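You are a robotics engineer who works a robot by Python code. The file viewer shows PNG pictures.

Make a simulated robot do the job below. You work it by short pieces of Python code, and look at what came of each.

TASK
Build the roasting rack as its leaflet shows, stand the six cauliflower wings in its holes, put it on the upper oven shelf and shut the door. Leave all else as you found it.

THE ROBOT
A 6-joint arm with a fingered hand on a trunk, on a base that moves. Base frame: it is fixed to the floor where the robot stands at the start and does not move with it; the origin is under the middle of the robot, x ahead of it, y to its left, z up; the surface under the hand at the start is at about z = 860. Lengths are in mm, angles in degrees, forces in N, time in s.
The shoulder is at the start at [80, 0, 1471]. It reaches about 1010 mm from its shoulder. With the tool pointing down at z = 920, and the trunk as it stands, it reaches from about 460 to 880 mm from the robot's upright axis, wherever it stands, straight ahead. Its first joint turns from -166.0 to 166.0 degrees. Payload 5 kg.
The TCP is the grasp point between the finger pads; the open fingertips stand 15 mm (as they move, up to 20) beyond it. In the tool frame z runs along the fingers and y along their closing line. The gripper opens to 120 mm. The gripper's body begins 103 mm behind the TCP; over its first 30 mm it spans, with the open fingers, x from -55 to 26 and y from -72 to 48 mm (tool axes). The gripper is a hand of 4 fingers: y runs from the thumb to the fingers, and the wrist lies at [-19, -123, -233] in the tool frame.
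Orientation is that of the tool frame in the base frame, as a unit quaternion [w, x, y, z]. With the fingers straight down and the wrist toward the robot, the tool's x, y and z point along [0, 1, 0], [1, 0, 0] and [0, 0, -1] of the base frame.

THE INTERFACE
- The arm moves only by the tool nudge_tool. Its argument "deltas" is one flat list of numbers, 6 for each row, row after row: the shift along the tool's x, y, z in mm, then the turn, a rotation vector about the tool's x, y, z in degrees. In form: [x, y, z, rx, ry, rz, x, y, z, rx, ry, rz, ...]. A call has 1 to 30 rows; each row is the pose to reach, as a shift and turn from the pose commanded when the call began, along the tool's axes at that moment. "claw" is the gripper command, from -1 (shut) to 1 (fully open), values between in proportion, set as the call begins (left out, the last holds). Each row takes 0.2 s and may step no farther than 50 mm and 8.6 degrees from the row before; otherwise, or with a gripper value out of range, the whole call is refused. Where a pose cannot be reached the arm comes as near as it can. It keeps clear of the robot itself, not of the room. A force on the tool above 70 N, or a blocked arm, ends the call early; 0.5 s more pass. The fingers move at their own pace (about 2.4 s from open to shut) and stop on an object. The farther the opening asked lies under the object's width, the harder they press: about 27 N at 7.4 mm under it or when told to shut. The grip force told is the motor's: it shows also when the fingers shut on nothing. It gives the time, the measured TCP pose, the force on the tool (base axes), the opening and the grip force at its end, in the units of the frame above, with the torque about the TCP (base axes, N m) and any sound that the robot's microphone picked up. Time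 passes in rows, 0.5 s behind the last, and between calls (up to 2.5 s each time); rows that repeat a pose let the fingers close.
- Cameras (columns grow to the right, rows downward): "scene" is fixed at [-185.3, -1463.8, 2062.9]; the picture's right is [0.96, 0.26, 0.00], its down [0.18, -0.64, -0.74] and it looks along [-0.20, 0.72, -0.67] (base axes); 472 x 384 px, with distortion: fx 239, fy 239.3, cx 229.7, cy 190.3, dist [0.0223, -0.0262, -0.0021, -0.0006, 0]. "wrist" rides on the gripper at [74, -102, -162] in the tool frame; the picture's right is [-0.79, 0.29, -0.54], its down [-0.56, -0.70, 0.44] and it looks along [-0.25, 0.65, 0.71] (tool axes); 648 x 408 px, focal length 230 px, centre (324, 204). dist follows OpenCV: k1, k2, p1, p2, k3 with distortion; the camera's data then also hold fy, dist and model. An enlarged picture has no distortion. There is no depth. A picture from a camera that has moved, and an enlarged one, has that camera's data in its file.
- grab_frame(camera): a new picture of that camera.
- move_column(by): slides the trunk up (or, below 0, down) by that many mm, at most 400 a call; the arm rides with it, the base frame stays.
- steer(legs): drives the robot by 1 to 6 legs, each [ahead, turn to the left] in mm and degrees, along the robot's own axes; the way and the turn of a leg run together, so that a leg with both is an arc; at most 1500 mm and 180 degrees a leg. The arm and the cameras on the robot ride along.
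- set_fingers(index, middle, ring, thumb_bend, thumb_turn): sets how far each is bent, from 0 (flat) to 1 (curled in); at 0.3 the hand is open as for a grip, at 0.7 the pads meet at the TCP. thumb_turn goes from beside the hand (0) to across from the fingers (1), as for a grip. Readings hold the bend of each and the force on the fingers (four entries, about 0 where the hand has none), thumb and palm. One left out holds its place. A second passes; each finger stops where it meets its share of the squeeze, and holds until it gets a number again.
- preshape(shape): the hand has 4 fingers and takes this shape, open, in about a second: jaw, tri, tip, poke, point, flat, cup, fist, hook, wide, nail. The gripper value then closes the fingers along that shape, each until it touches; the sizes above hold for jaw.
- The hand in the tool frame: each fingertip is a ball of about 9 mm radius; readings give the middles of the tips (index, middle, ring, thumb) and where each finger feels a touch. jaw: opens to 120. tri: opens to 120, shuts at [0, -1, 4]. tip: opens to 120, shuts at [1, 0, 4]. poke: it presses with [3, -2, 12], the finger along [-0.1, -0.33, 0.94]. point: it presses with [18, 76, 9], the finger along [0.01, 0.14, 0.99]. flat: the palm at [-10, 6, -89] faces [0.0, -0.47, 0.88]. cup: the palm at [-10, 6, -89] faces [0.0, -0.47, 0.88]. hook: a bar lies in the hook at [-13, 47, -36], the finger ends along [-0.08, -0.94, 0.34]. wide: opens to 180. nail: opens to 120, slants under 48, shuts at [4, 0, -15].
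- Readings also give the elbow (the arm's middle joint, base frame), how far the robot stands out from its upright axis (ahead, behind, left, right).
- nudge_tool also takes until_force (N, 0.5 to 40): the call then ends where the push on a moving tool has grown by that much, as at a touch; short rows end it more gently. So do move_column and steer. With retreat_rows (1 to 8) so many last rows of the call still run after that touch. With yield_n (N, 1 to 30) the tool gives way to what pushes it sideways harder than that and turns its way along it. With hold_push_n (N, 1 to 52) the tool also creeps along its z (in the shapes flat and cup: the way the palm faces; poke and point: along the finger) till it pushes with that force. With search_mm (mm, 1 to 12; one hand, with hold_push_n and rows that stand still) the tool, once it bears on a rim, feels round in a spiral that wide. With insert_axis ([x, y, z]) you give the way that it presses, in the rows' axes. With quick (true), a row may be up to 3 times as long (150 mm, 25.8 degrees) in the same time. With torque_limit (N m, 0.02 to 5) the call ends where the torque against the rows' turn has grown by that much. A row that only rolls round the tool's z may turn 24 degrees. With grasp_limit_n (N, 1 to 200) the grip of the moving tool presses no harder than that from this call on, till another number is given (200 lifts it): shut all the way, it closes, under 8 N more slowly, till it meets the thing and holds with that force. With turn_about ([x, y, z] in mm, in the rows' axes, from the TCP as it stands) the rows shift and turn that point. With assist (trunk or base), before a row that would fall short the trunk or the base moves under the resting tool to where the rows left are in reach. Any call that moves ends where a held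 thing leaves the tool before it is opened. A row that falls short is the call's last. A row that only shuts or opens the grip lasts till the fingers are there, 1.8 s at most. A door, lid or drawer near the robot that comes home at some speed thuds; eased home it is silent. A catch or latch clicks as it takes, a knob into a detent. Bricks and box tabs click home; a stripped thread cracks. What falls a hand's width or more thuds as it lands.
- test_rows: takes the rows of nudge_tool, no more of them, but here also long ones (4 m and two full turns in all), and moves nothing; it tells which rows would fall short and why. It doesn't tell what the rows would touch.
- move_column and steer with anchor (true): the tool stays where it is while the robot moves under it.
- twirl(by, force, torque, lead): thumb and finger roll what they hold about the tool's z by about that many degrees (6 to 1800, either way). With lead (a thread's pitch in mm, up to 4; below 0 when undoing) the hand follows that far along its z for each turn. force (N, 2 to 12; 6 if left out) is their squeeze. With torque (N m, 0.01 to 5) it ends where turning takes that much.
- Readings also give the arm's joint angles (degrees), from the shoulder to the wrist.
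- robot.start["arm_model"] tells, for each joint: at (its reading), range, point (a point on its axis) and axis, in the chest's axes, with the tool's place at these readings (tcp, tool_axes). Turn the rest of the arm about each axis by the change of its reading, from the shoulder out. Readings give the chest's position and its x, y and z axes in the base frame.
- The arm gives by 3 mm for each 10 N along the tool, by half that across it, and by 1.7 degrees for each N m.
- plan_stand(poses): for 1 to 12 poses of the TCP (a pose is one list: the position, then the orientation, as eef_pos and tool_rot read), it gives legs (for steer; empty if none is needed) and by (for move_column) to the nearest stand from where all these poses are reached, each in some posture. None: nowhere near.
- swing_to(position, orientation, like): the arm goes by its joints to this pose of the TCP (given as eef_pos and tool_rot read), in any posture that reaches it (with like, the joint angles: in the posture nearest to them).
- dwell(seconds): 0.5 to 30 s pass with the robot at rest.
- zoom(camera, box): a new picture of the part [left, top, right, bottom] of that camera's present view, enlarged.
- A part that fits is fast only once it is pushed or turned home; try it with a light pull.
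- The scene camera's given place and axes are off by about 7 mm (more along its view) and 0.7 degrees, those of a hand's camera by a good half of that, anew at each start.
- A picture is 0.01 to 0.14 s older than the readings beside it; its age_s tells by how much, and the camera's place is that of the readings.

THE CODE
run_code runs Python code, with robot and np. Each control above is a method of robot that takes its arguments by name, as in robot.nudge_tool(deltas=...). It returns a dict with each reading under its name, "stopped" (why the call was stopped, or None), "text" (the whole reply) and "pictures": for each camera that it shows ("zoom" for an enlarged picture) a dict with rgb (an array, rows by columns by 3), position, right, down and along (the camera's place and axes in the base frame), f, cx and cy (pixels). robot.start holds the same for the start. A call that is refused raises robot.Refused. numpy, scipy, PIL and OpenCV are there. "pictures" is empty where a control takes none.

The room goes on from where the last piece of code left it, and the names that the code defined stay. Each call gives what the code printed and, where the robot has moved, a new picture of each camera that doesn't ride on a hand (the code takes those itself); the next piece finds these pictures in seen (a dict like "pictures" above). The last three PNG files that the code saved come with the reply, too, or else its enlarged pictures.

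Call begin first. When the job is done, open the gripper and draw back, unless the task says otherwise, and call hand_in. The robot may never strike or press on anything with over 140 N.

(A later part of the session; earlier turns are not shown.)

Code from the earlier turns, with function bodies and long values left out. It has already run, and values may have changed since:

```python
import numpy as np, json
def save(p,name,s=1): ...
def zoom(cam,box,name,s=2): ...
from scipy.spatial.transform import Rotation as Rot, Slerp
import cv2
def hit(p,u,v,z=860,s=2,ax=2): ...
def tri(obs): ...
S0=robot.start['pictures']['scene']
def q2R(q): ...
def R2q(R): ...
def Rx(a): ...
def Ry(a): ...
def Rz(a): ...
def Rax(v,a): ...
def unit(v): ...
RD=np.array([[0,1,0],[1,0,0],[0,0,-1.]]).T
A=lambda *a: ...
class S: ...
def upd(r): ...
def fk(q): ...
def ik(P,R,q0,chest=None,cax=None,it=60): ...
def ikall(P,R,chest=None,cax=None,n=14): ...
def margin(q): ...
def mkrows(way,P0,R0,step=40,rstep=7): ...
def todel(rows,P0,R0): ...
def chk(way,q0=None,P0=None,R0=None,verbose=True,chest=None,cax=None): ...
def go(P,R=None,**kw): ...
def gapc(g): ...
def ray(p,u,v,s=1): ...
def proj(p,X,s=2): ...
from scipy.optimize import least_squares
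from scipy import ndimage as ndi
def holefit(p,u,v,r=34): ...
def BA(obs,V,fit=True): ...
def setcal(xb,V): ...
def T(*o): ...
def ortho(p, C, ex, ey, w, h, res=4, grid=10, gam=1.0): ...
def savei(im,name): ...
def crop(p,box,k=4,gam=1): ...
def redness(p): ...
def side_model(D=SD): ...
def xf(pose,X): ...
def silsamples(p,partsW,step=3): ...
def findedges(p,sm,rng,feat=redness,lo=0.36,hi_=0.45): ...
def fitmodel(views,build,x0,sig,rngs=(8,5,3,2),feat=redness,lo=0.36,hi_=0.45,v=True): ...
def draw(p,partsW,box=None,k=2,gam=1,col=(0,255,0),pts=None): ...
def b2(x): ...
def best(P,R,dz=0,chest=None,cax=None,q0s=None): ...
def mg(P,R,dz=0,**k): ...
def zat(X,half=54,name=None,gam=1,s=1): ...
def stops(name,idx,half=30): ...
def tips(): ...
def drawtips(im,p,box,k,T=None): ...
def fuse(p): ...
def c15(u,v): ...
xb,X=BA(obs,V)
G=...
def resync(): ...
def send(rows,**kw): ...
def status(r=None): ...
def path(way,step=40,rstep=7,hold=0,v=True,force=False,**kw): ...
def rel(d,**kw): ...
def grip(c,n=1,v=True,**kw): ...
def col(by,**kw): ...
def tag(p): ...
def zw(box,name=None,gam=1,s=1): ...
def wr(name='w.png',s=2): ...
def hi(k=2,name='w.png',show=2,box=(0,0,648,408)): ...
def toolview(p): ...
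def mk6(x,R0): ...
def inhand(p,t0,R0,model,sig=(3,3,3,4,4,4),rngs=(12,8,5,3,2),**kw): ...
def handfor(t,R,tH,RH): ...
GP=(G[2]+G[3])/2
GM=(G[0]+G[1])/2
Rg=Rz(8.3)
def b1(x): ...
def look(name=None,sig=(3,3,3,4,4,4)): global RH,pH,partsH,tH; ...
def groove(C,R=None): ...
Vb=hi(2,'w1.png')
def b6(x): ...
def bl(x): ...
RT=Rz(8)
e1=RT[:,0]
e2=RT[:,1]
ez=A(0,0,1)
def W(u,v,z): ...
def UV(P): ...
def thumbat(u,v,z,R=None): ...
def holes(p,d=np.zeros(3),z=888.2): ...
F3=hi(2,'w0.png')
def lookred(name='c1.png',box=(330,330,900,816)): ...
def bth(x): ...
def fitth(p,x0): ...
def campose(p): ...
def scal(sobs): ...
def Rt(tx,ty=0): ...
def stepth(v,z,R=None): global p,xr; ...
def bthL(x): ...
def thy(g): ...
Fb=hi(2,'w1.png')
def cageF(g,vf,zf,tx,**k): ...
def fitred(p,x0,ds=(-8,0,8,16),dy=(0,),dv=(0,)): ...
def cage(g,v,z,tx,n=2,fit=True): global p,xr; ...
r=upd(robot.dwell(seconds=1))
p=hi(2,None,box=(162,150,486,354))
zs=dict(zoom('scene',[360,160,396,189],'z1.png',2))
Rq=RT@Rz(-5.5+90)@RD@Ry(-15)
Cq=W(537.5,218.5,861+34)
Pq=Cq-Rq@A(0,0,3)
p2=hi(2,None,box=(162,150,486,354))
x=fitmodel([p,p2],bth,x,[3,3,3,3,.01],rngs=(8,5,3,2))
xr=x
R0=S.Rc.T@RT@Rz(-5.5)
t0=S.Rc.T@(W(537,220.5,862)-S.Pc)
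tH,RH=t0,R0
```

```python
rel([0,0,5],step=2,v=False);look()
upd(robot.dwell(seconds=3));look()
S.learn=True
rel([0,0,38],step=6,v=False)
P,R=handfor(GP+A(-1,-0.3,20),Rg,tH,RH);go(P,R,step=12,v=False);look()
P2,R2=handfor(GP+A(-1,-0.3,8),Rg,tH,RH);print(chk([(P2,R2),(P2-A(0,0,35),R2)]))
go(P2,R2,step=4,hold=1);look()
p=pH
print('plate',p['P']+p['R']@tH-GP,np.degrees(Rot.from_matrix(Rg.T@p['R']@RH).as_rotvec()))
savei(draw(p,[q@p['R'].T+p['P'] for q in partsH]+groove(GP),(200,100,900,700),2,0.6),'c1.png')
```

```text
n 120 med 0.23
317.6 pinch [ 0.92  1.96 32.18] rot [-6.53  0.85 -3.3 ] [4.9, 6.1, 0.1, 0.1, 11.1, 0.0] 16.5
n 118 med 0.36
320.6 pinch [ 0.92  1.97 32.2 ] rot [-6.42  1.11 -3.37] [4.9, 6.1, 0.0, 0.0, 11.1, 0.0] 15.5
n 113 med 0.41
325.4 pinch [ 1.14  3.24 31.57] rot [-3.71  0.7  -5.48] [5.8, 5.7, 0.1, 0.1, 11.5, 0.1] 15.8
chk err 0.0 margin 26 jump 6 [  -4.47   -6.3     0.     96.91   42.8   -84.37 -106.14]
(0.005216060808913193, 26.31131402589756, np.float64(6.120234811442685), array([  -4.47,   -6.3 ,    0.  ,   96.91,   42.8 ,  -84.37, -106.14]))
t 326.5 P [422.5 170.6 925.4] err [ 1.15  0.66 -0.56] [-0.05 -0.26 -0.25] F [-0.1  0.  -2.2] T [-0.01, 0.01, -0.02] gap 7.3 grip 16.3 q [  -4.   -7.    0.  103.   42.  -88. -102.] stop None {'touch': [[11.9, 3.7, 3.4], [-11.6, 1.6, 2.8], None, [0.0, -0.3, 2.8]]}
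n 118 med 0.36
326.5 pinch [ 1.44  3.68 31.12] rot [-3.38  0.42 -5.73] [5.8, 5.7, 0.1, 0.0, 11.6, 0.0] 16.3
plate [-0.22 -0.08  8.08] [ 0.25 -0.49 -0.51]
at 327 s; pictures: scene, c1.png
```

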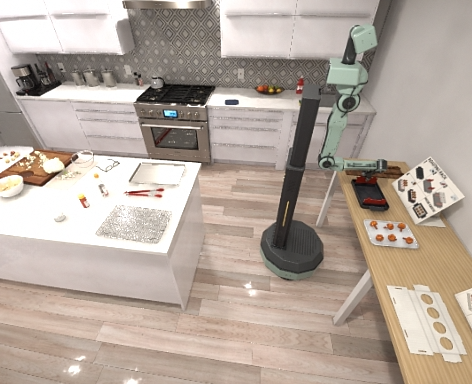

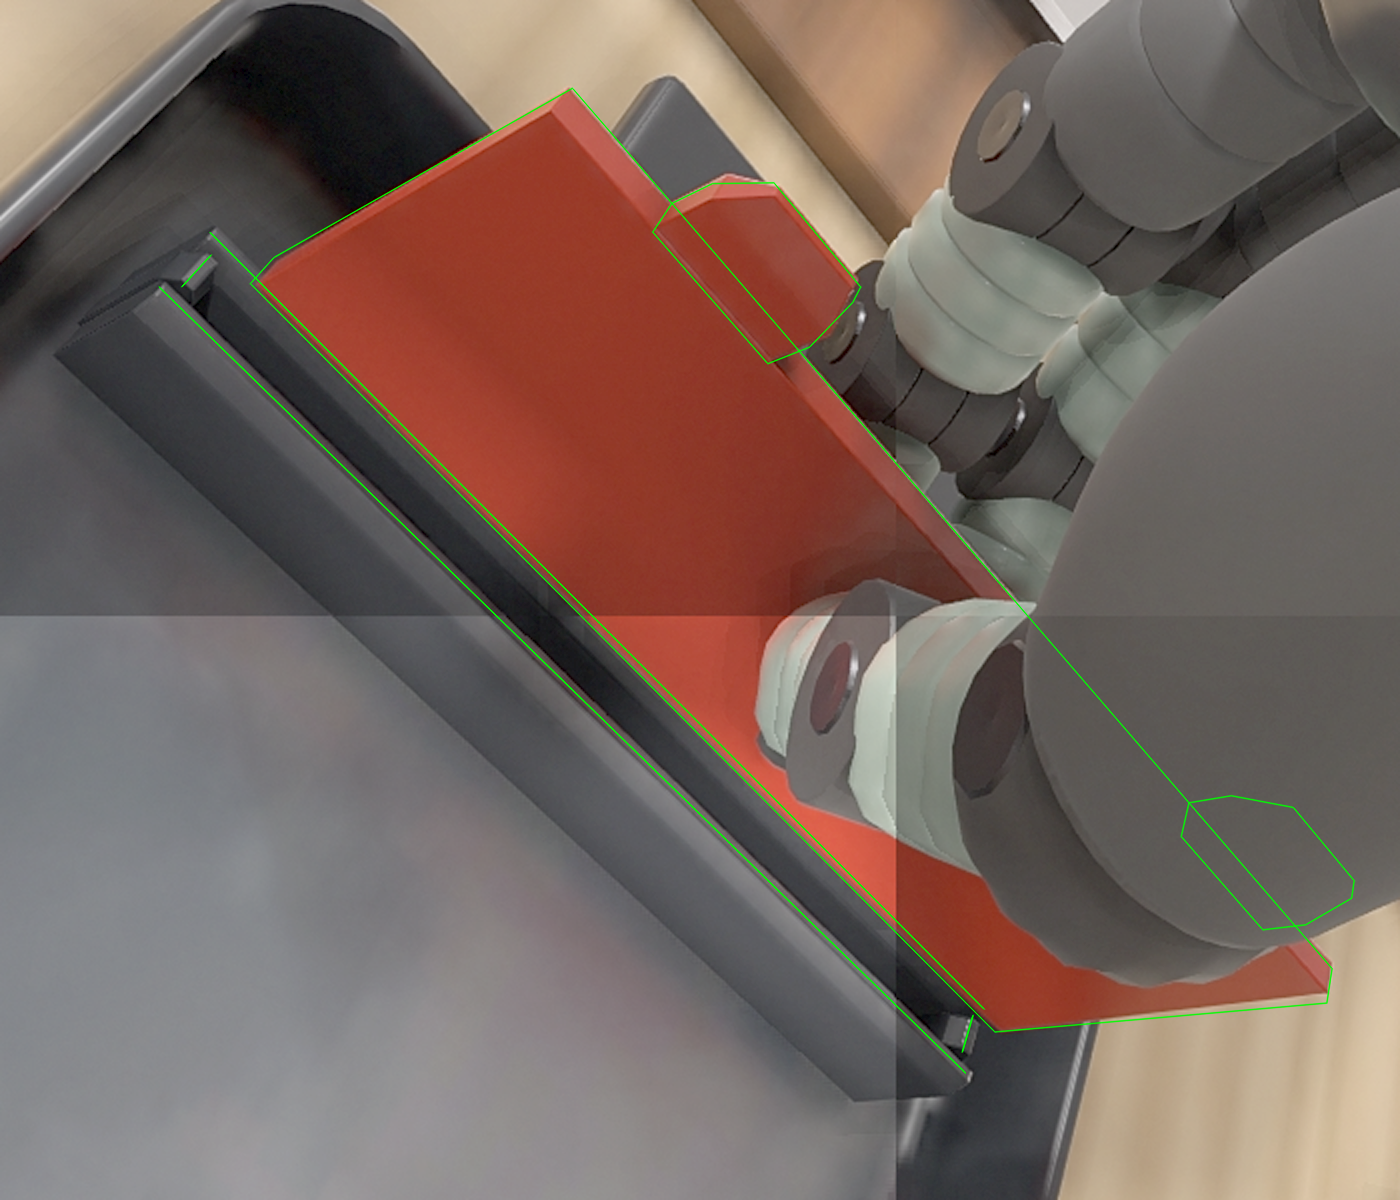

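```python
S.learn=False
RH2=RH@Rz(0.9)
P2,R2=handfor(GP+A(-1.6,-1.3,4),Rg,tH,RH2)
go(P2,R2,step=3,hold=1,v=False)
z0=S.Pc[2]
rel([0,0,-13],step=1.2,until_force=3.5,hold=2)
print(z0-S.P[2])
r=upd(robot.dwell(seconds=1));print(r['mean force'],r['wrist_torque'],r['finger forces'])
a=zat(G[2],20,None);b=zat(G[3],20,None)
savei(np.hstack([crop(a,(0,0,648,408),1,0.5),crop(b,(0,0,648,408),1,0.5)]),'c1.png')
```

```text
t 329.6 P [421.2 168.8 913.6] err [ 0.17 -0.61  5.08] [ 0.19  0.14 -0.08] F [ 2.8 -0.7  0.4] T [-0.03, 0.0, 0.0] gap 6.9 grip 16.2 q [  -4.   -7.    0.  101.   42.  -87. -103.] stop stopped in row 9: the force on the tool changed by as much as was asked; the commanded pose now lies on the row's line, as far along as the tool got {'touch': [[11.5, 2.7, 3.2], [-11.1, 2.1, 3.1], None, [0.4, -0.7, 3.6]], 'stopped in row 9': "the force on the tool changed by as much as was asked; the commanded pose now lies on the row's line, as far along as the tool got"}
7.915839646356517
[2.19, -0.28, 0.65] [0.01, 0.04, 0.0] [5.2, 6.2, 0.0, 0.0, 12.0, 0.0]
at 331 s; pictures: scene, c1.png
```

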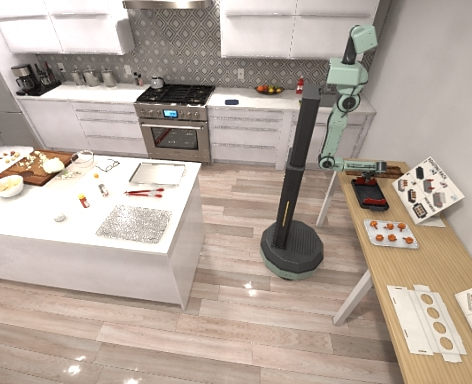

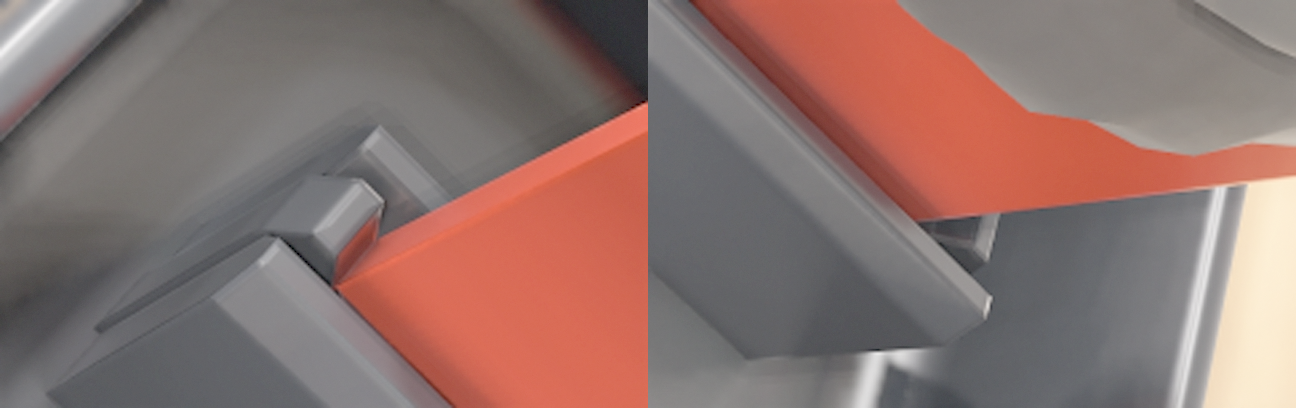

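```python
rel(e1*1.6,v=False)
z0=S.Pc[2]
rel([0,0,-16],step=1.5,until_force=5,hold=2)
print(z0-S.P[2],S.P[2]-(P2[2]-4))
r=upd(robot.dwell(seconds=1));print(r['mean force'],r['wrist_torque'],r['finger forces'])
if z0-S.P[2]>9:
    grip(gapc(30),n=2)
    S.learn=True
    rel([0,0,55],step=10,hold=1)
    Va=hi(2,None,box=(108,150,432,354))
    go(W(520,70,1010),RT@Ry(15)@RD,hold=1);Vc=hi(2,'w1.png')
    x=fitmodel([Va,Vc],b6,np.r_[GP[:2],864,0,0,0],[3,3,3,2,2,2]);print(x,GP)
```

```text
t 333.6 P [421.8 168.4 905.7] err [-0.98 -0.62  8.1 ] [ 0.01 -0.11 -0.01] F [-1.8 -1.4  0. ] T [-0.05, 0.0, 0.0] gap 6.9 grip 16.3 q [  -4.   -7.    0.  100.   42.  -86. -104.] stop stopped in row 9: the force on the tool changed by as much as was asked; the commanded pose now lies on the row's line, as far along as the tool got {'touch': [[11.0, 3.2, 3.3], [-10.8, 2.3, 2.4], None, [0.4, -1.0, 2.5]], 'stopped in row 9': "the force on the tool changed by as much as was asked; the commanded pose now lies on the row's line, as far along as the tool got"}
7.899999999999977 -11.815839646356494
[-1.93, -2.45, 0.1] [-0.03, 0.01, 0.02] [4.6, 6.4, 0.0, 0.0, 13.7, 0.0]
at 335 s; pictures: scene
```

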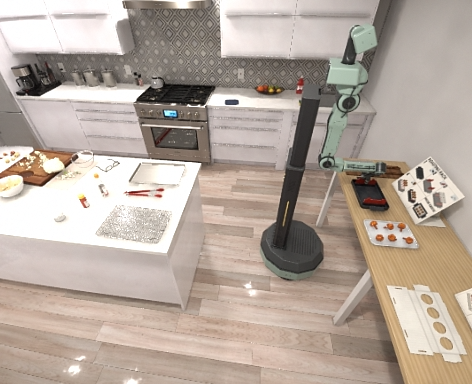

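```python
rel([-0.8,-1.2,0],v=False)
rel([0,0,-7],step=1.2,until_force=5,hold=2)
print(S.P[2]-(P2[2]-4))
grip(gapc(30),n=2)
S.learn=True
rel([0,0,55],step=10,hold=1)
Va=hi(2,None,box=(108,150,432,354))
go(W(520,-40,1030),RT@Ry(15)@RD,hold=1);Vc=hi(2,'w1.png')
x=fitmodel([Va,Vc],b6,np.r_[GP[:2],864,0,0,0],[3,3,3,2,2,2]);print(x,GP)
```

```text
t 336.5 P [422.4 168.7 902.8] err [1.4 1.5 4.1] [-0.01  0.11  0.01] F [-0.6  0.6  1.5] T [-0.02, 0.0, 0.0] gap 5.5 grip 15.9 q [  -4.   -7.    0.   99.   42.  -86. -104.] stop stopped in row 5: the force on the tool changed by as much as was asked; the commanded pose now lies on the row's line, as far along as the tool got {'touch': [[11.5, 4.3, 3.0], [-11.8, 1.5, 3.6], None, [0.2, -1.0, 2.7]], 'stopped in row 5': "the force on the tool changed by as much as was asked; the commanded pose now lies on the row's line, as far along as the tool got"}
-14.715839646356585
t 338.1 P [422.6 168.9 902.5] err [ 0.2  0.2 -0.3] [0. 0. 0.] F [-0.3  0.3 -0.6] T [-0.04, -0.02, 0.01] gap 29.0 grip 0.0 q [  -4.   -7.    0.   99.   42.  -86. -104.] stop None {'mean force': [0.07, 0.0, 0.34]}
t 339.7 P [421.5 168.5 957.9] err [-0.9 -0.2  0.1] [0. 0. 0.] F [-0.2 -0.2 -0.4] T [0.03, 0.02, 0.03] gap 29.2 grip 0.1 q [ -4.  -7.   0. 108.  42. -92. -98.] stop None {}
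t 343.4 P [ 519.9   34.6 1030.5] err [-0.61  1.84  0.5 ] [-0.31 -0.12  0.14] F [-0.3  0.7 -0.3] T [0.01, -0.02, 0.01] gap 29.2 grip 0.2 q [ -1.   4.   0. 115.   2. -98.  -6.] stop None {}
n 168 med 0.57
[421.9  169.32 871.03   2.89  -0.67  -0.38] [421.78 169.09 884.3 ]
at 343 s; pictures: scene, w1.png
```

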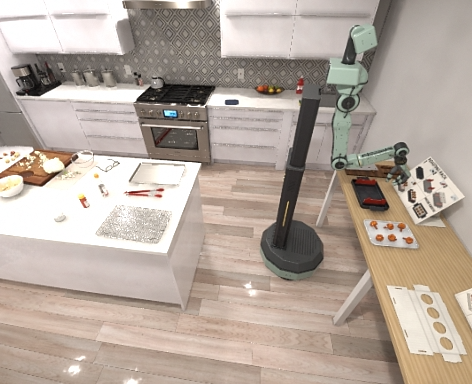

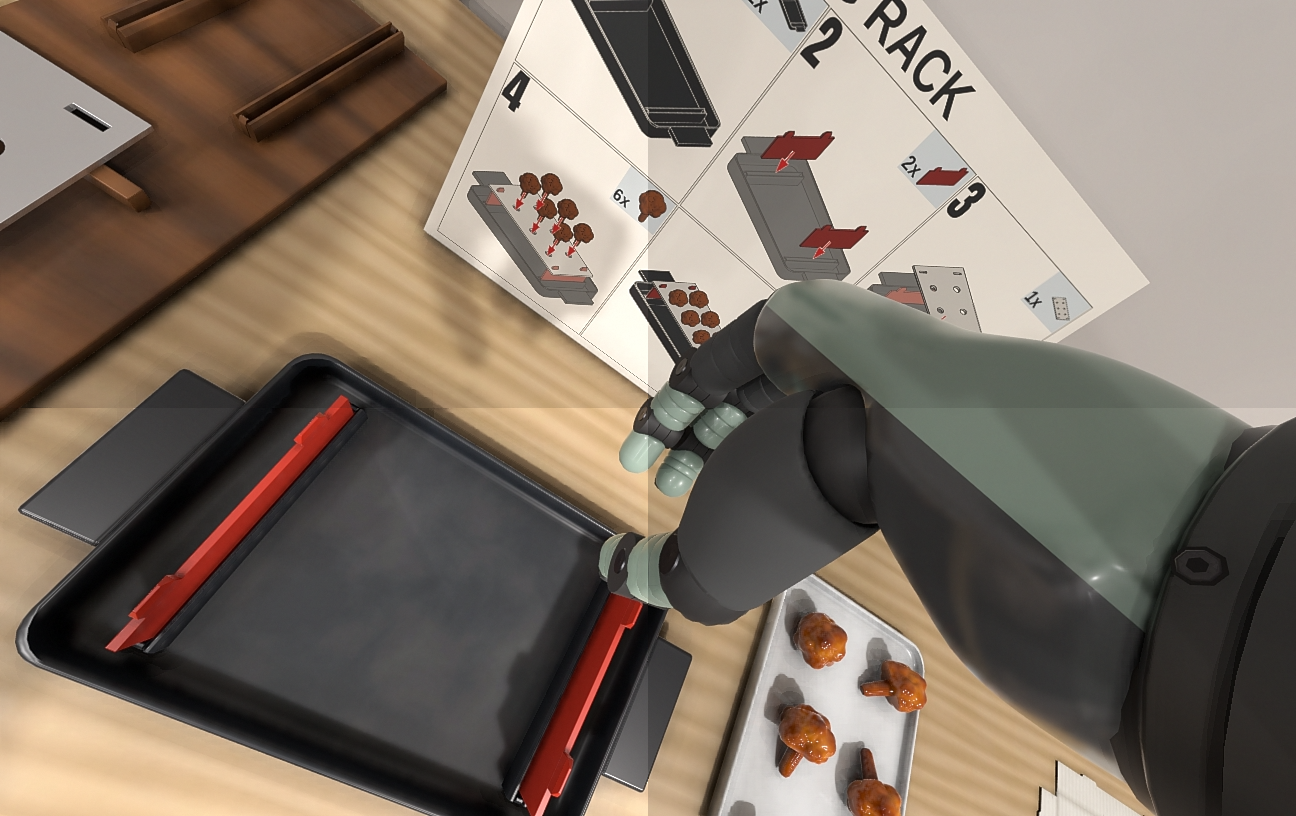

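```python
_sil=silsamples
ZMIN=[None]
def silsamples(p,partsW,step=3):
    o=_sil(p,partsW,step)
    if ZMIN[0] is None: return o
    return [s for s in o if (partsW[s[0]][s[1]]*(1-s[3])+partsW[s[0]][s[2]]*s[3])[2]>ZMIN[0]]
ZMIN[0]=895
xa=fitmodel([Va,Vc],b6,np.r_[GP[:2],866,0,0,0],[3,3,3,1,2,2]);xb_=fitmodel([Vb,Vc,F3,Fb],b6,np.r_[GM[:2],865,0,0,0],[3,3,3,1,2,2]);print(xa,xb_)
ZMIN[0]=None
grip(-1,n=2,grasp_limit_n=5,v=False);print(S.r['fingertips'])
Rv=RT@RD
def press(C,f=12):
    # the finger row lies across the plate; thumb and fingers straddle along it
    P=A(C[0],C[1],945);go(P+A(0,0,25),Rv,step=30,v=False);go(P,Rv,step=8,v=False,until_force=3)
    S.learn=False
    go(A(C[0],C[1],915),Rv,step=1,until_force=2,v=False);z1=S.P[2];z1c=S.Pc[2];t=S.r.get('touch')
    go(A(C[0],C[1],910),Rv,step=0.6,until_force=f,v=False);z2=S.P[2]
    print('touch',z1,t,'pressed',z2,S.F,S.r['text'].split('\n')[-2:])
    go(A(C[0],C[1],950),Rv,step=8,v=False);S.learn=True
press(GP);press(GM)
```

```text
n 109 med 0.73
n 170 med 0.91
[421.63 167.4  868.83  -0.12   0.41  -0.43] [455.69 -40.95 864.37   3.91  -1.69  -0.65]
[[11.3, 4.9, 5.1], [-11.1, 5.4, 4.1], [-32.0, -9.7, -68.7], [-0.1, -7.8, 3.1]]
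touch 949.5 None pressed 930.5 [0.8 0.2 0.8] ['chest axes: [[1.0, 0.0, 0.0007], [0.0, 1.0, 0.0001], [-0.0007, -0.0001, 1.0]]', "stopped in row 1: the force on the tool changed by as much as was asked; the commanded pose now lies on the row's line, as far along as the tool got"]
Traceback (most recent call last):
  File "code82", line 16, in press
    go(A(C[0],C[1],915),Rv,step=1,until_force=2,v=False);z1=S.P[2];z1c=S.Pc[2];t=S.r.get('touch')
    ~~^^^^^^^^^^^^^^^^^^^^^^^^^^^^^^^^^^^^^^^^^^^^^^^^^^
  File "code4", line 93, in go
    def go(P,R=None,**kw): return path([(P,R)],**kw)
                                  ~~~~^^^^^^^^^^^^^^
  File "code26", line 29, in path
    r=send(ch,**kw)
  File "code26", line 7, in send
    r=upd(robot.nudge_tool(deltas=todel(rows,S.Pc,S.Rc),**kw))
          ~~~~~~~~~~~~~~~~^^^^^^^^^^^^^^^^^^^^^^^^^^^^^^^^^^^
Refused: row 1 steps farther than a row can; nothing moved
at 362 s; pictures: scene
```

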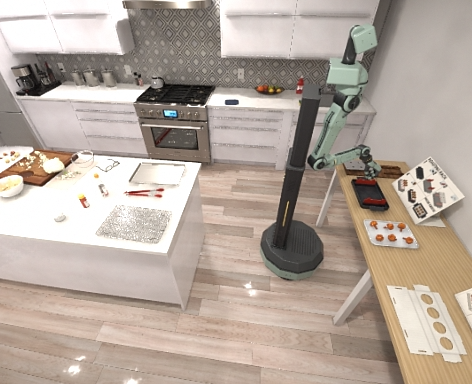

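```python
print(S.r['text'],S.Pc,S.err)
p=hi(2,'w0.png')
```

```text
t: 362.1
eef_pos: [421.4, 167.3, 947.7]
tool_rot: [0.0, 0.656, 0.755, 0.001]
ft_force: [0.5, -0.2, -0.5]
wrist_torque: [0.05, -0.01, 0.0]
finger_gap: 0.2
grip_force: 4.8
shape: tri
bend: [0.7, 0.71, 1.0, 0.7, 1.0]
finger forces: [0.0, 0.0, 0.0, 0.1, 0.0, 0.0]
fingertips: [[11.3, 4.9, 5.1], [-11.1, 5.4, 4.1], [-33.0, -6.2, -75.8], [-1.0, -5.5, 3.6]]
joint angles: [-30.5, -17.2, 0.0, 118.0, -14.4, -66.6, 24.2]
elbow: [9.9, -41.0, 1160.3]
out of reach, approached as far as the arm can: row 1 (row 1: the arm would meet the robot's body; short by 31.0 mm and 0.0 degrees)
joints allow a turn about the tool's z of: [80.0, 0.0]
trunk travel left (down, up): [-836.0, 4.0]
robot x, y, heading: [2.3, 4.6, 0.0]
stands out: [480.0, 296.0, 338.0, 338.0]
chest position: [-0.2, 0.2, 1557.0]
chest axes: [[1.0, 0.0, 0.0], [0.0, 1.0, 0.0], [0.0, 0.0, 1.0]] [421.4 167.3 947.7] (array([-8.8, 58.5,  8.2]), array([ 0.02, -0.02,  0.01]))
at 362 s; pictures: w0.png
```

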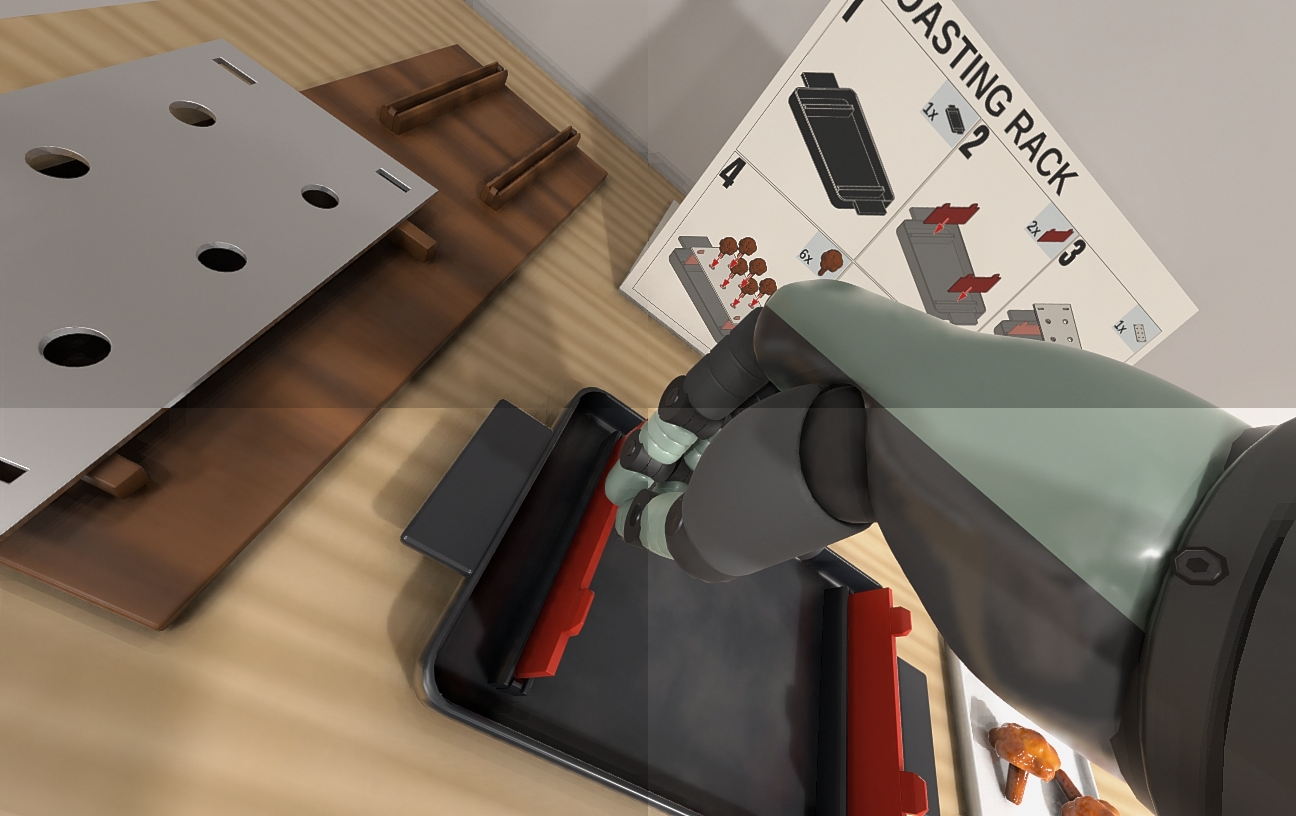

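```python
def path(way,step=40,rstep=7,hold=0,v=True,force=False,test=False,**kw):
    way=[(np.array(P,float),S.Rc if R is None else R) for P,R in way]
    w=chk(way,verbose=False)
    if w[0]>8 and not force: raise Exception('unreachable %s'%(w,))
    if test:
        t=trows(way)
        if not t[0]: raise Exception('test_rows: '+t[1])
    rows=mkrows(way,S.Pc,S.Rc,step,rstep); rows+= [rows[-1]]*hold
    while rows:
        ch=rows[:30]
        for k,(P,R) in enumerate(ch):
            if np.degrees(Rot.from_matrix(S.Rc.T@R).magnitude())>150: ch=ch[:k];break
        rows=rows[len(ch):]
        r=send(ch,**kw)
        if 'out of reach' in r['text']:
            resync();raise Exception([l for l in r['text'].split('\n') if 'out of reach' in l])
        if r['stopped']: break
    if v: status()
    return r
def trows(way):
    rows=mkrows([(np.array(P,float),R) for P,R in way],S.Pc,S.Rc,120,25)
    r=robot.test_rows(deltas=todel(rows[:30],S.Pc,S.Rc));t=r['text']
    return ('short' not in t or 'no row' in t.lower(),t)
print(robot.test_rows(deltas=[0,0,-50,0,0,0])['text'])
print(robot.test_rows(deltas=[-100,0,0,0,0,0])['text'])
for n,(u,v,z) in {'isl far-right top':(605,490,915),'isl near-right top':(500,760,915),'isl near-right floor':(551,928,0),'isl far floor':(612,700,0),'leg1':(955,680,0),'leg2':(1010,975,0),'cab':(840,510,0),'oven R':(632,492,0)}.items(): print(n,hit(S0,u,v,z,3),UV(hit(S0,u,v,z,3)))
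go(A(470,167,1020),Rv,step=25)
```

```text
every row is in reach
fingertips at the last pose, as now bent (base frame): [[425.0, 179.0, 993.0], [428.0, 157.0, 995.0], [420.0, 134.0, 1075.0], [416.0, 167.0, 996.0]]
would fall short: row 1 (row 1: the arm would meet the robot's body; short by 100.0 mm and 0.0 degrees; the last pose is in reach with the trunk moved by -100.0 mm; with assist the robot looks for a place from which the rows are in reach)
fingertips at the last pose, as now bent (base frame): [[439.0, 80.0, 944.0], [442.0, 58.0, 945.0], [434.0, 35.0, 1025.0], [430.0, 68.0, 946.0]]
isl far-right top [-863.27   61.38  915.  ] [-846.33  180.92  915.  ]
isl near-right top [-742.48 -814.33  915.  ] [-848.59 -703.07  915.  ]
isl near-right floor [-798.92 -758.64    0.  ] [-896.72 -640.07    0.  ]
isl far floor [-912.58   37.06    0.  ] [-898.54  163.71    0.  ]
leg1 [280.69 457.45   0.  ] [341.62 413.94   0.  ]
leg2 [ 423.85 -547.29    0.  ] [ 343.56 -600.95    0.  ]
cab [-252.14 1402.99    0.  ] [ -54.42 1424.43    0.  ]
oven R [-1268.49  1288.85     0.  ] [-1076.77  1452.85     0.  ]
t 363.4 P [ 470.1  167.5 1020. ] err [0.1 0.5 0. ] [-0.35  0.3  -0.13] F [-0.4  0.  -0.5] T [0.02, 0.02, -0.01] gap 0.2 grip 5.1 q [-26.  -8.   0. 123. -11. -80.  16.] stop None {}
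at 363 s; pictures: scene
```

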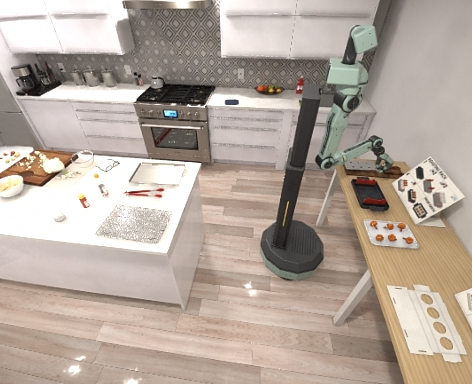

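```python
def trows(way):
    rows=mkrows([(np.array(P,float),R) for P,R in way],S.Pc,S.Rc,120,25)
    t=robot.test_rows(deltas=todel(rows[:30],S.Pc,S.Rc))['text']
    return (t.startswith('every row is in reach'),t.split('\n')[0])
def steer(legs,**kw):
    r=upd(robot.steer(legs=[[float(a),float(b)] for a,b in legs],**kw));resync();S.err=(np.zeros(3),np.zeros(3));status();print('base',S.base,'chest',S.chest,r['stands out']);return r
steer([[-130,0]])
go(W(500,190,1030),RT@Ry(12)@RD,hold=1,test=True);Ha=hi(2,None)
go(W(500,330,1040),RT@Rz(45)@Ry(10)@RD,hold=1,test=True);Hb=hi(2,None)
pts=np.array([X[n] for n in('lA','lB','lC','lD','tc','hA','hB')])
savei(draw(Ha,[],k=1,pts=pts),'c1.png');savei(draw(Hb,[],k=1,pts=pts),'c2.png')
```

```text
t 365.2 P [ 338.8  167.  1020.6] err [0. 0. 0.] [0. 0. 0.] F [-0.3  0.1 -0.1] T [0.03, -0.01, 0.0] gap 0.2 grip 5.4 q [-26.  -9.   0. 123. -11. -80.  16.] stop None {}
base [-129.4   -0.6   -0. ] chest [-133.9    0.  1556.2] [528.0, 296.0, 338.0, 338.0]
t 366.7 P [ 468.4  256.8 1029.5] err [-0.29 -0.94 -0.5 ] [ 0.09  0.13 -0.1 ] F [-0.3 -0.1  0.4] T [-0.01, 0.03, -0.01] gap 0.2 grip 4.9 q [-27.  20.   0.  92.  -8. -89.  17.] stop None {}
t 368.8 P [ 449.6  394.2 1039.5] err [ 0.39 -2.18 -0.5 ] [-0.02  0.06  0.13] F [-0.4  0.3 -0.7] T [0.01, -0.01, 0.0] gap 0.2 grip 5.0 q [-34.  29.   0.  79.   9. -83. -18.] stop None {}
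at 369 s; pictures: scene, c1.png, c2.png
```

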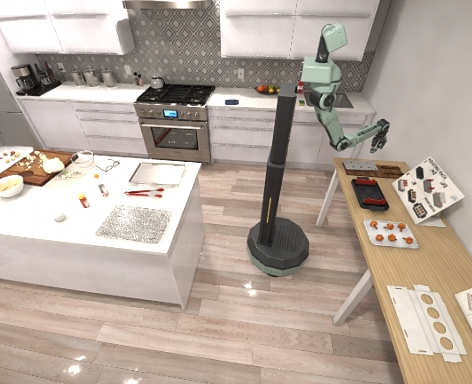

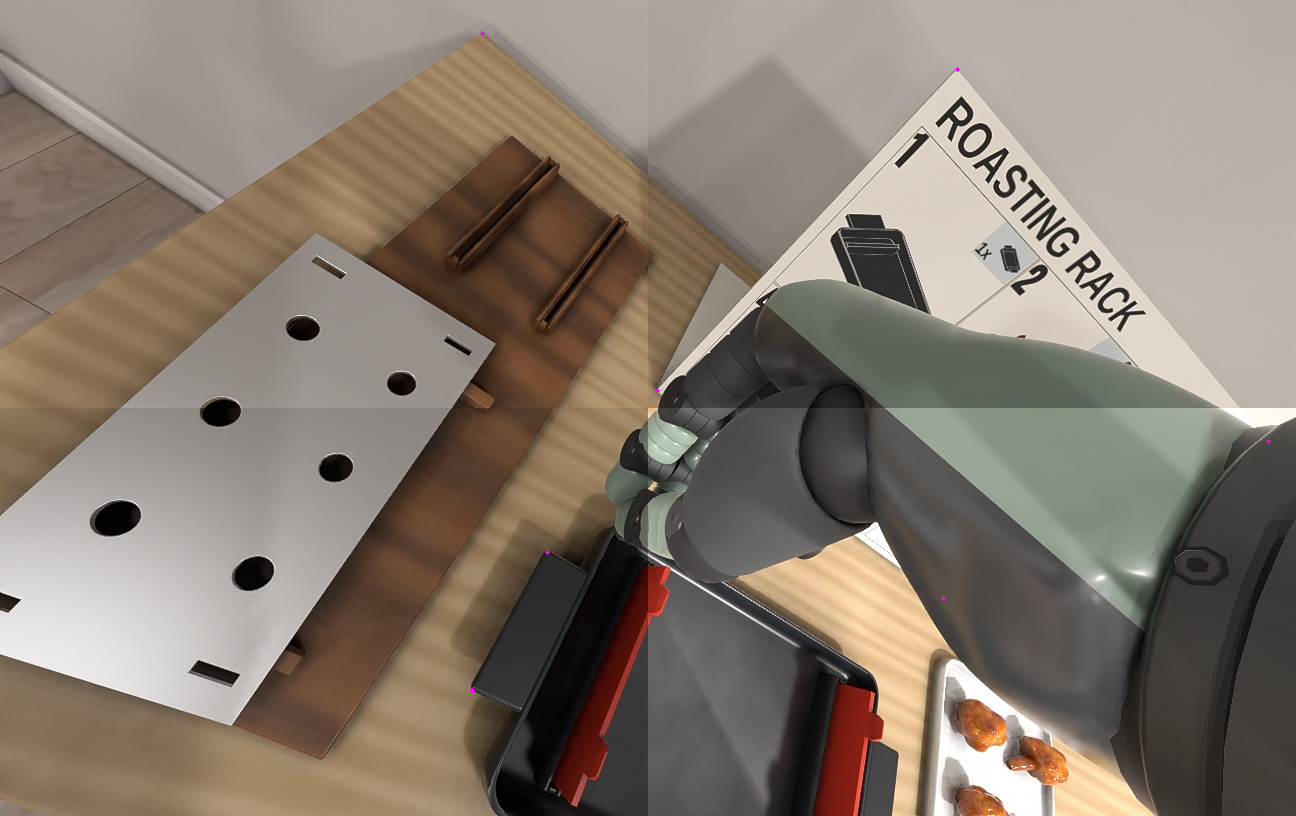

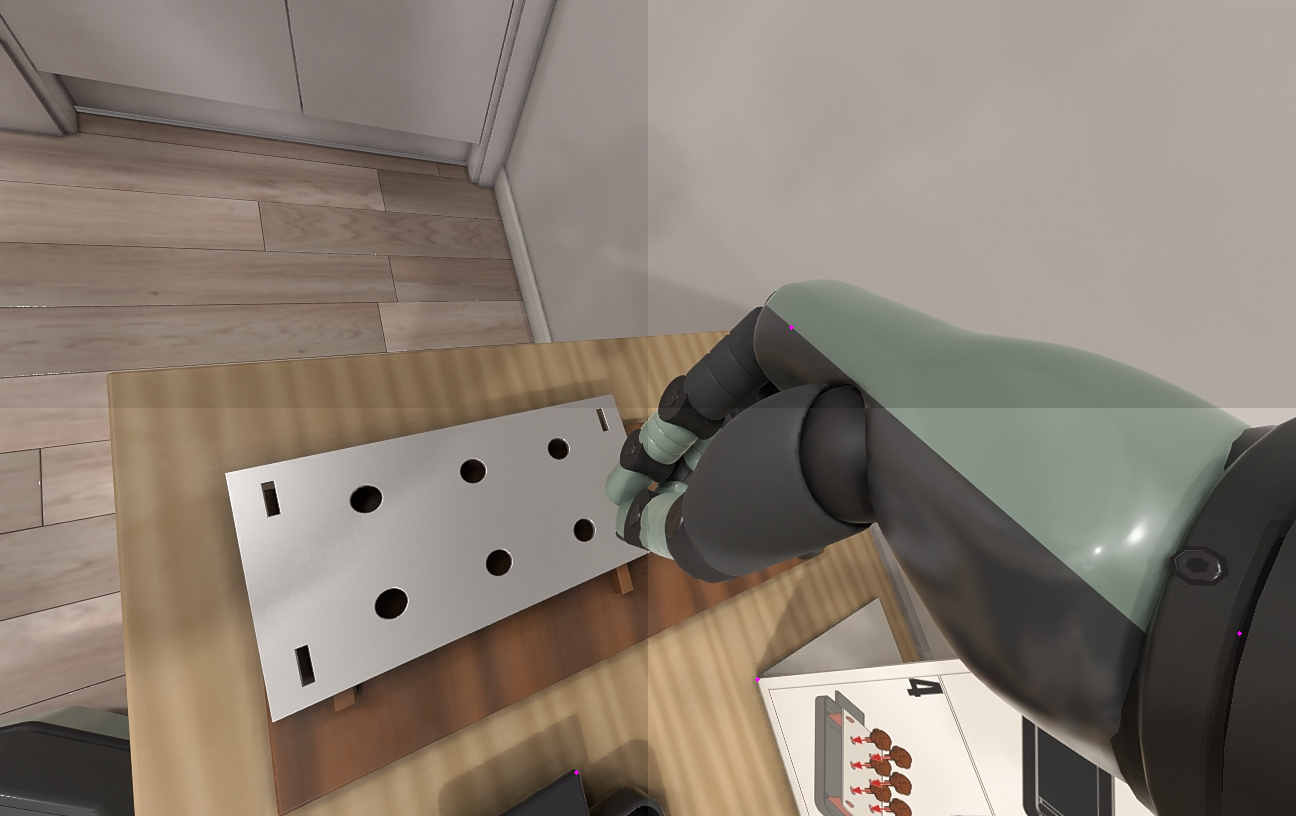

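```python
HL,HW=249.6,131.4
HOLES=np.array([[a,b,0] for a in(-63.9,0,63.9) for b in(-31.9,31.9)])
SLOTS=np.array([[a,b,0] for a in(-107.9,107.9) for b in(-45.9,45.9)])
def hp_samples():
    P=[];N=[]
    for h in HOLES:
        for a in np.linspace(0,2*np.pi,24,endpoint=False):
            d=A(np.cos(a),np.sin(a),0);P.append(h+8.7*d);N.append(-d)
    for s in SLOTS:
        for sg in(-1,1):
            for t in np.linspace(-7,7,6): P.append(s+A(sg*3.1,t,0));N.append(A(-sg,0,0))
            for t in(-1.2,1.2): P.append(s+A(t,sg*9.9,0));N.append(A(0,-sg,0))
    for sg in(-1,1):
        for t in np.linspace(-120,120,30): P.append(A(t,sg*HW/2,0));N.append(A(0,sg,0))
        for t in np.linspace(-62,62,16): P.append(A(sg*HL/2,t,0));N.append(A(sg,0,0))
    return np.array(P),np.array(N)
HPS,HPN=hp_samples()
def fithp(views,t0,R0,sig=(5,5,5,3,3,3),rngs=(4,2.5,1.5,1.2),v=True):
    x=np.r_[t0,0,0,0].astype(float);x0=x.copy();sig=np.array(sig,float)
    for rng in rngs:
        t,R=mk6(x,R0);E=[]
        for p in views:
            if 'g' not in p: p['g']=cv2.GaussianBlur(p['rgb'].astype(np.float32),(0,0),0.5)
            im=p['g'];H,Wd=im.shape[:2];ts=np.arange(-rng-1.2,rng+0.01,0.08)
            Xs=(HPS[:,None,:]+ts[None,:,None]*HPN[:,None,:])@R.T+t
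            uv=proj(p,Xs.reshape(-1,3),1).reshape(len(HPS),len(ts),2)
            val=np.stack([ndi.map_coordinates(im[...,c],[uv[...,1],uv[...,0]],order=1,cval=-100) for c in range(3)],-1)
            ref=val[:,:10].mean(1);g=ref.mean(1)
            ok=(g>85)&(np.ptp(ref,axis=1)<0.13*g)&(ref[:,1]<=ref[:,0]+2)&(val.min((1,2))>-1)&(np.ptp(val[:,:10].mean(2),axis=1)<0.07*g)
            dev=np.abs(val-ref[:,None]).max(2)/np.maximum(g,1)[:,None]>0.14
            ok&=dev.any(1);i=dev.argmax(1);k=np.where(ok)[0]
            if len(k)==0: continue
            q=uv[k,i[k]];tg=np.cross(HPN[k],A(0,0,1));d=proj(p,(HPS[k]+tg*0.5)@R.T+t,1)-proj(p,(HPS[k]-tg*0.5)@R.T+t,1)
            n=np.c_[d[:,1],-d[:,0]];n/=np.linalg.norm(n,axis=1)[:,None];E.append((p,k,q,n))
        def f(y):
            t,R=mk6(x0+y*sig,R0)
            return np.r_[np.concatenate([((proj(p,HPS[k]@R.T+t,1)-q)*n).sum(1) for p,k,q,n in E]),y]
        s=least_squares(f,(x-x0)/sig,loss='cauchy',f_scale=0.8);x=x0+s.x*sig
    if v: print('n',len(s.fun),'med',np.median(np.abs(s.fun)).round(2))
    return mk6(x,R0)
def hpdraw(t,R):
    o=[np.array([[a*HL/2,b*HW/2,0] for a in(-1,1) for b in(-1,1)])@R.T+t]
    o+=[(h+8.6*np.array([[np.cos(a),np.sin(a),0] for a in np.linspace(0,6.28,20)]))@R.T+t for h in HOLES]
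    o+=[(s+np.array([[a*3,b*9.8,0] for a in(-1,1) for b in(-1,1)]))@R.T+t for s in SLOTS]
    return o
c=[hit(Hb,*q,888.2,1) for q in[(365,498),(472,470),(558,448),(391,603),(498,562),(583,530)]]
t0=np.mean(c,0);d=c[2]+c[5]-c[0]-c[3];R0_=Rz(np.degrees(np.arctan2(d[1],d[0])))
tP,RP=fithp([Ha,Hb],t0,R0_);print(tP,UV(tP),np.degrees(Rot.from_matrix(RP).as_rotvec()))
upd(robot.preshape(shape='wide'))
for g in (180,160,145,131,124):
    grip(g/90-1,n=1,v=False,grasp_limit_n=14);upd(robot.dwell(seconds=0.7));print(g,S.r['finger_gap'],S.r['fingertips'])
savei(draw(Hb,hpdraw(tP,RP),(200,370,700,750),2.4),'c1.png')
z=zoom('scene',[350,115,406,165],'z1.png',2)
```

```text
n 554 med 0.2
[411.93 414.83 888.25] [465.65 353.46 888.25] [ 0.22  0.06 11.26]
180 179.1 [[7.8, 98.4, -18.8], [-14.3, 98.7, -19.0], [-35.9, 98.6, -23.5], [-0.1, -100.6, -19.2]]
160 160.0 [[8.5, 87.9, -8.8], [-13.1, 88.1, -9.0], [-35.7, 90.0, -14.0], [0.3, -90.3, -10.9]]
145 144.2 [[8.4, 81.0, -4.1], [-14.3, 81.7, -2.8], [-36.2, 81.6, -8.1], [0.1, -81.8, -4.8]]
131 130.6 [[8.2, 73.8, 1.0], [-13.8, 74.0, 2.1], [-35.9, 75.1, -2.4], [-0.7, -75.2, -0.8]]
124 122.7 [[8.6, 70.4, 2.6], [-14.4, 70.9, 4.8], [-35.7, 70.7, -1.0], [-0.3, -70.6, 2.1]]
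at 378 s; pictures: scene, c1.png, z1.png
```

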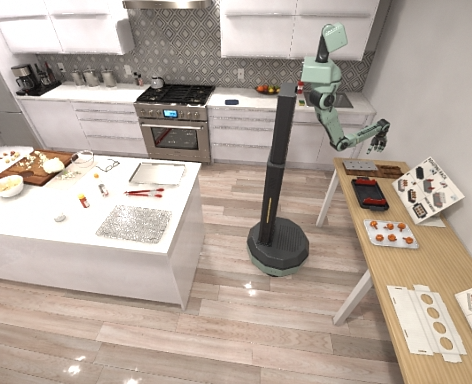

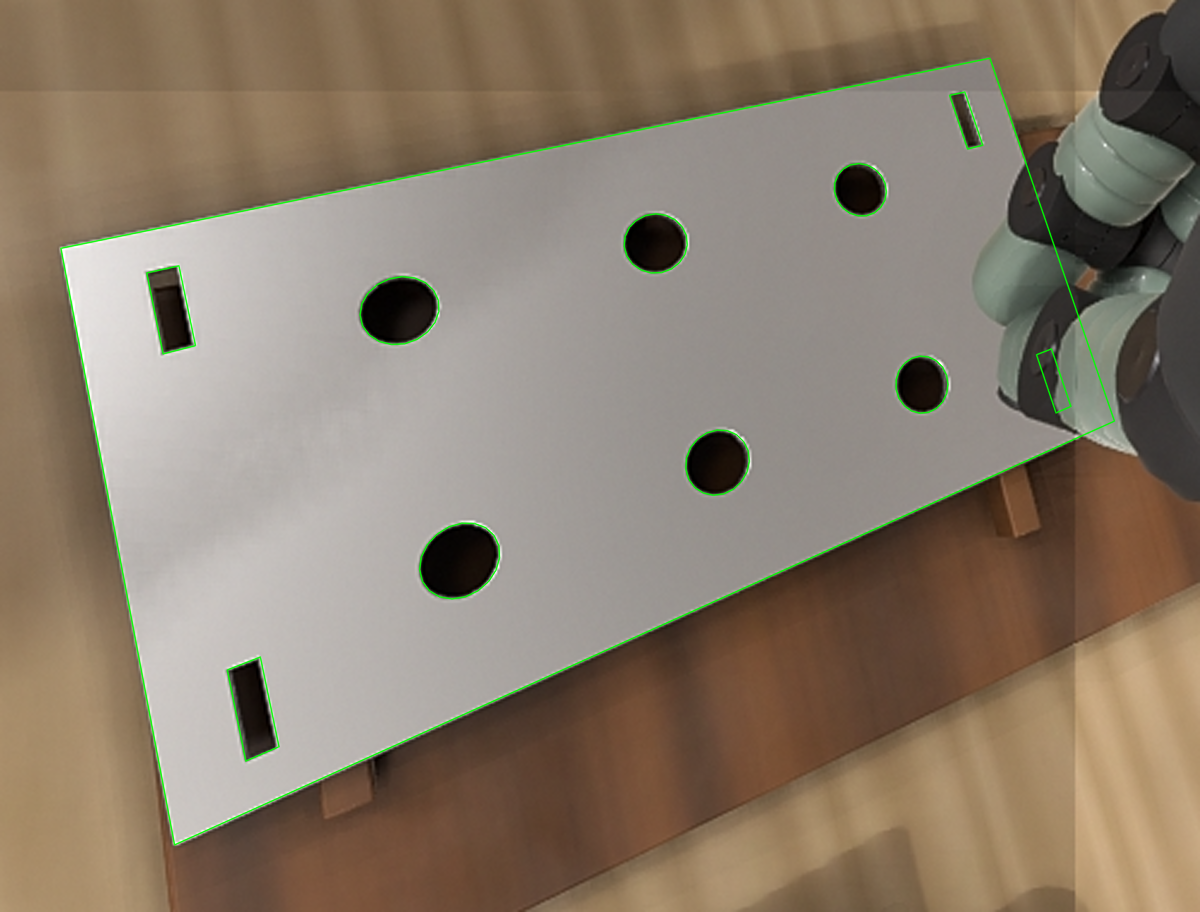

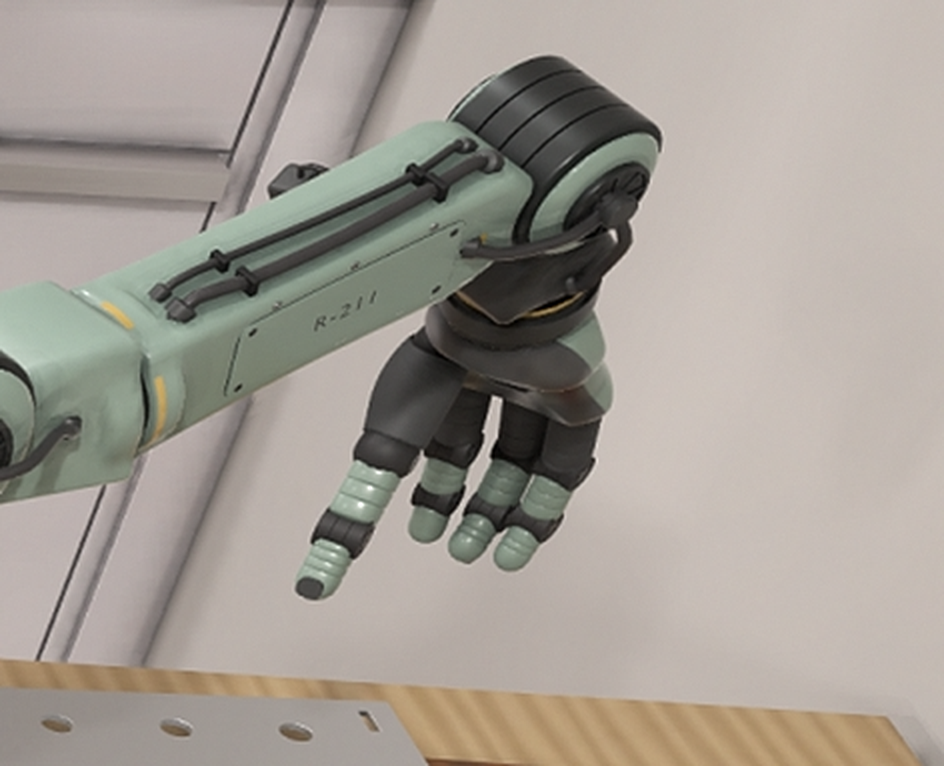

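```python
yawP=np.degrees(np.arctan2(RP[1,0],RP[0,0]))
RW=Rz(yawP+90)@RD@Ry(4)
PW=A(tP[0],tP[1],886.1)-RW@A(-2,-0.4,1.5)
PC=(GP+GM)/2
for dz in (0,-40,-80): print(dz,mg(PW,RW,dz),mg(PW+A(0,0,70),RW,dz),mg(A(PC[0],PC[1],917),Rz(8.3)@RD@Ry(4),dz),mg(A(PC[0],PC[1],955),Rz(8.3)@RD@Ry(4),dz))
grip(146/90-1,n=1,v=False)
col(-40)
print(trows([(PW+A(0,0,50),RW),(PW,RW),(PW+A(0,0,70),RW),(A(PC[0],PC[1],955),Rz(8.3)@RD@Ry(4)),(A(PC[0],PC[1],915),Rz(8.3)@RD@Ry(4))]))
go(PW+A(0,0,30),RW,step=25,hold=1)
p=hi(2,None);t,R=fithp([p],tP,RP,sig=(3,3,3,.3,.3,.5));print(t-tP)
savei(drawtips(draw(p,hpdraw(tP,RP),k=1),p,(0,0),1),'c1.png')
```

```text
0 26 35 49 43
-40 40 29 43 38
-80 34 24 37 32
t 380.5 P [449.4 396.2 999.1] err [ 0.39 -0.08 -1.2 ] [0.09 0.02 0.12] F [0.8 0.  0.4] T [0.02, -0.02, 0.02] gap 146.5 grip 0.0 q [-34.  29.   0.  79.   9. -82. -18.] stop None {}
(True, 'every row is in reach')
t 382.4 P [410.8 413.1 916.5] err [ 0.8  -1.75 -1.24] [-0.06 -0.09 -0.  ] F [ 0.9  0.  -1.1] T [-0.02, -0.01, 0.02] gap 146.5 grip 0.1 q [-30.  34.   0.  53.  37. -80. -74.] stop None {}
n 220 med 0.21
[-0.32 -0.08 -0.05]
at 382 s; pictures: scene, c1.png
```

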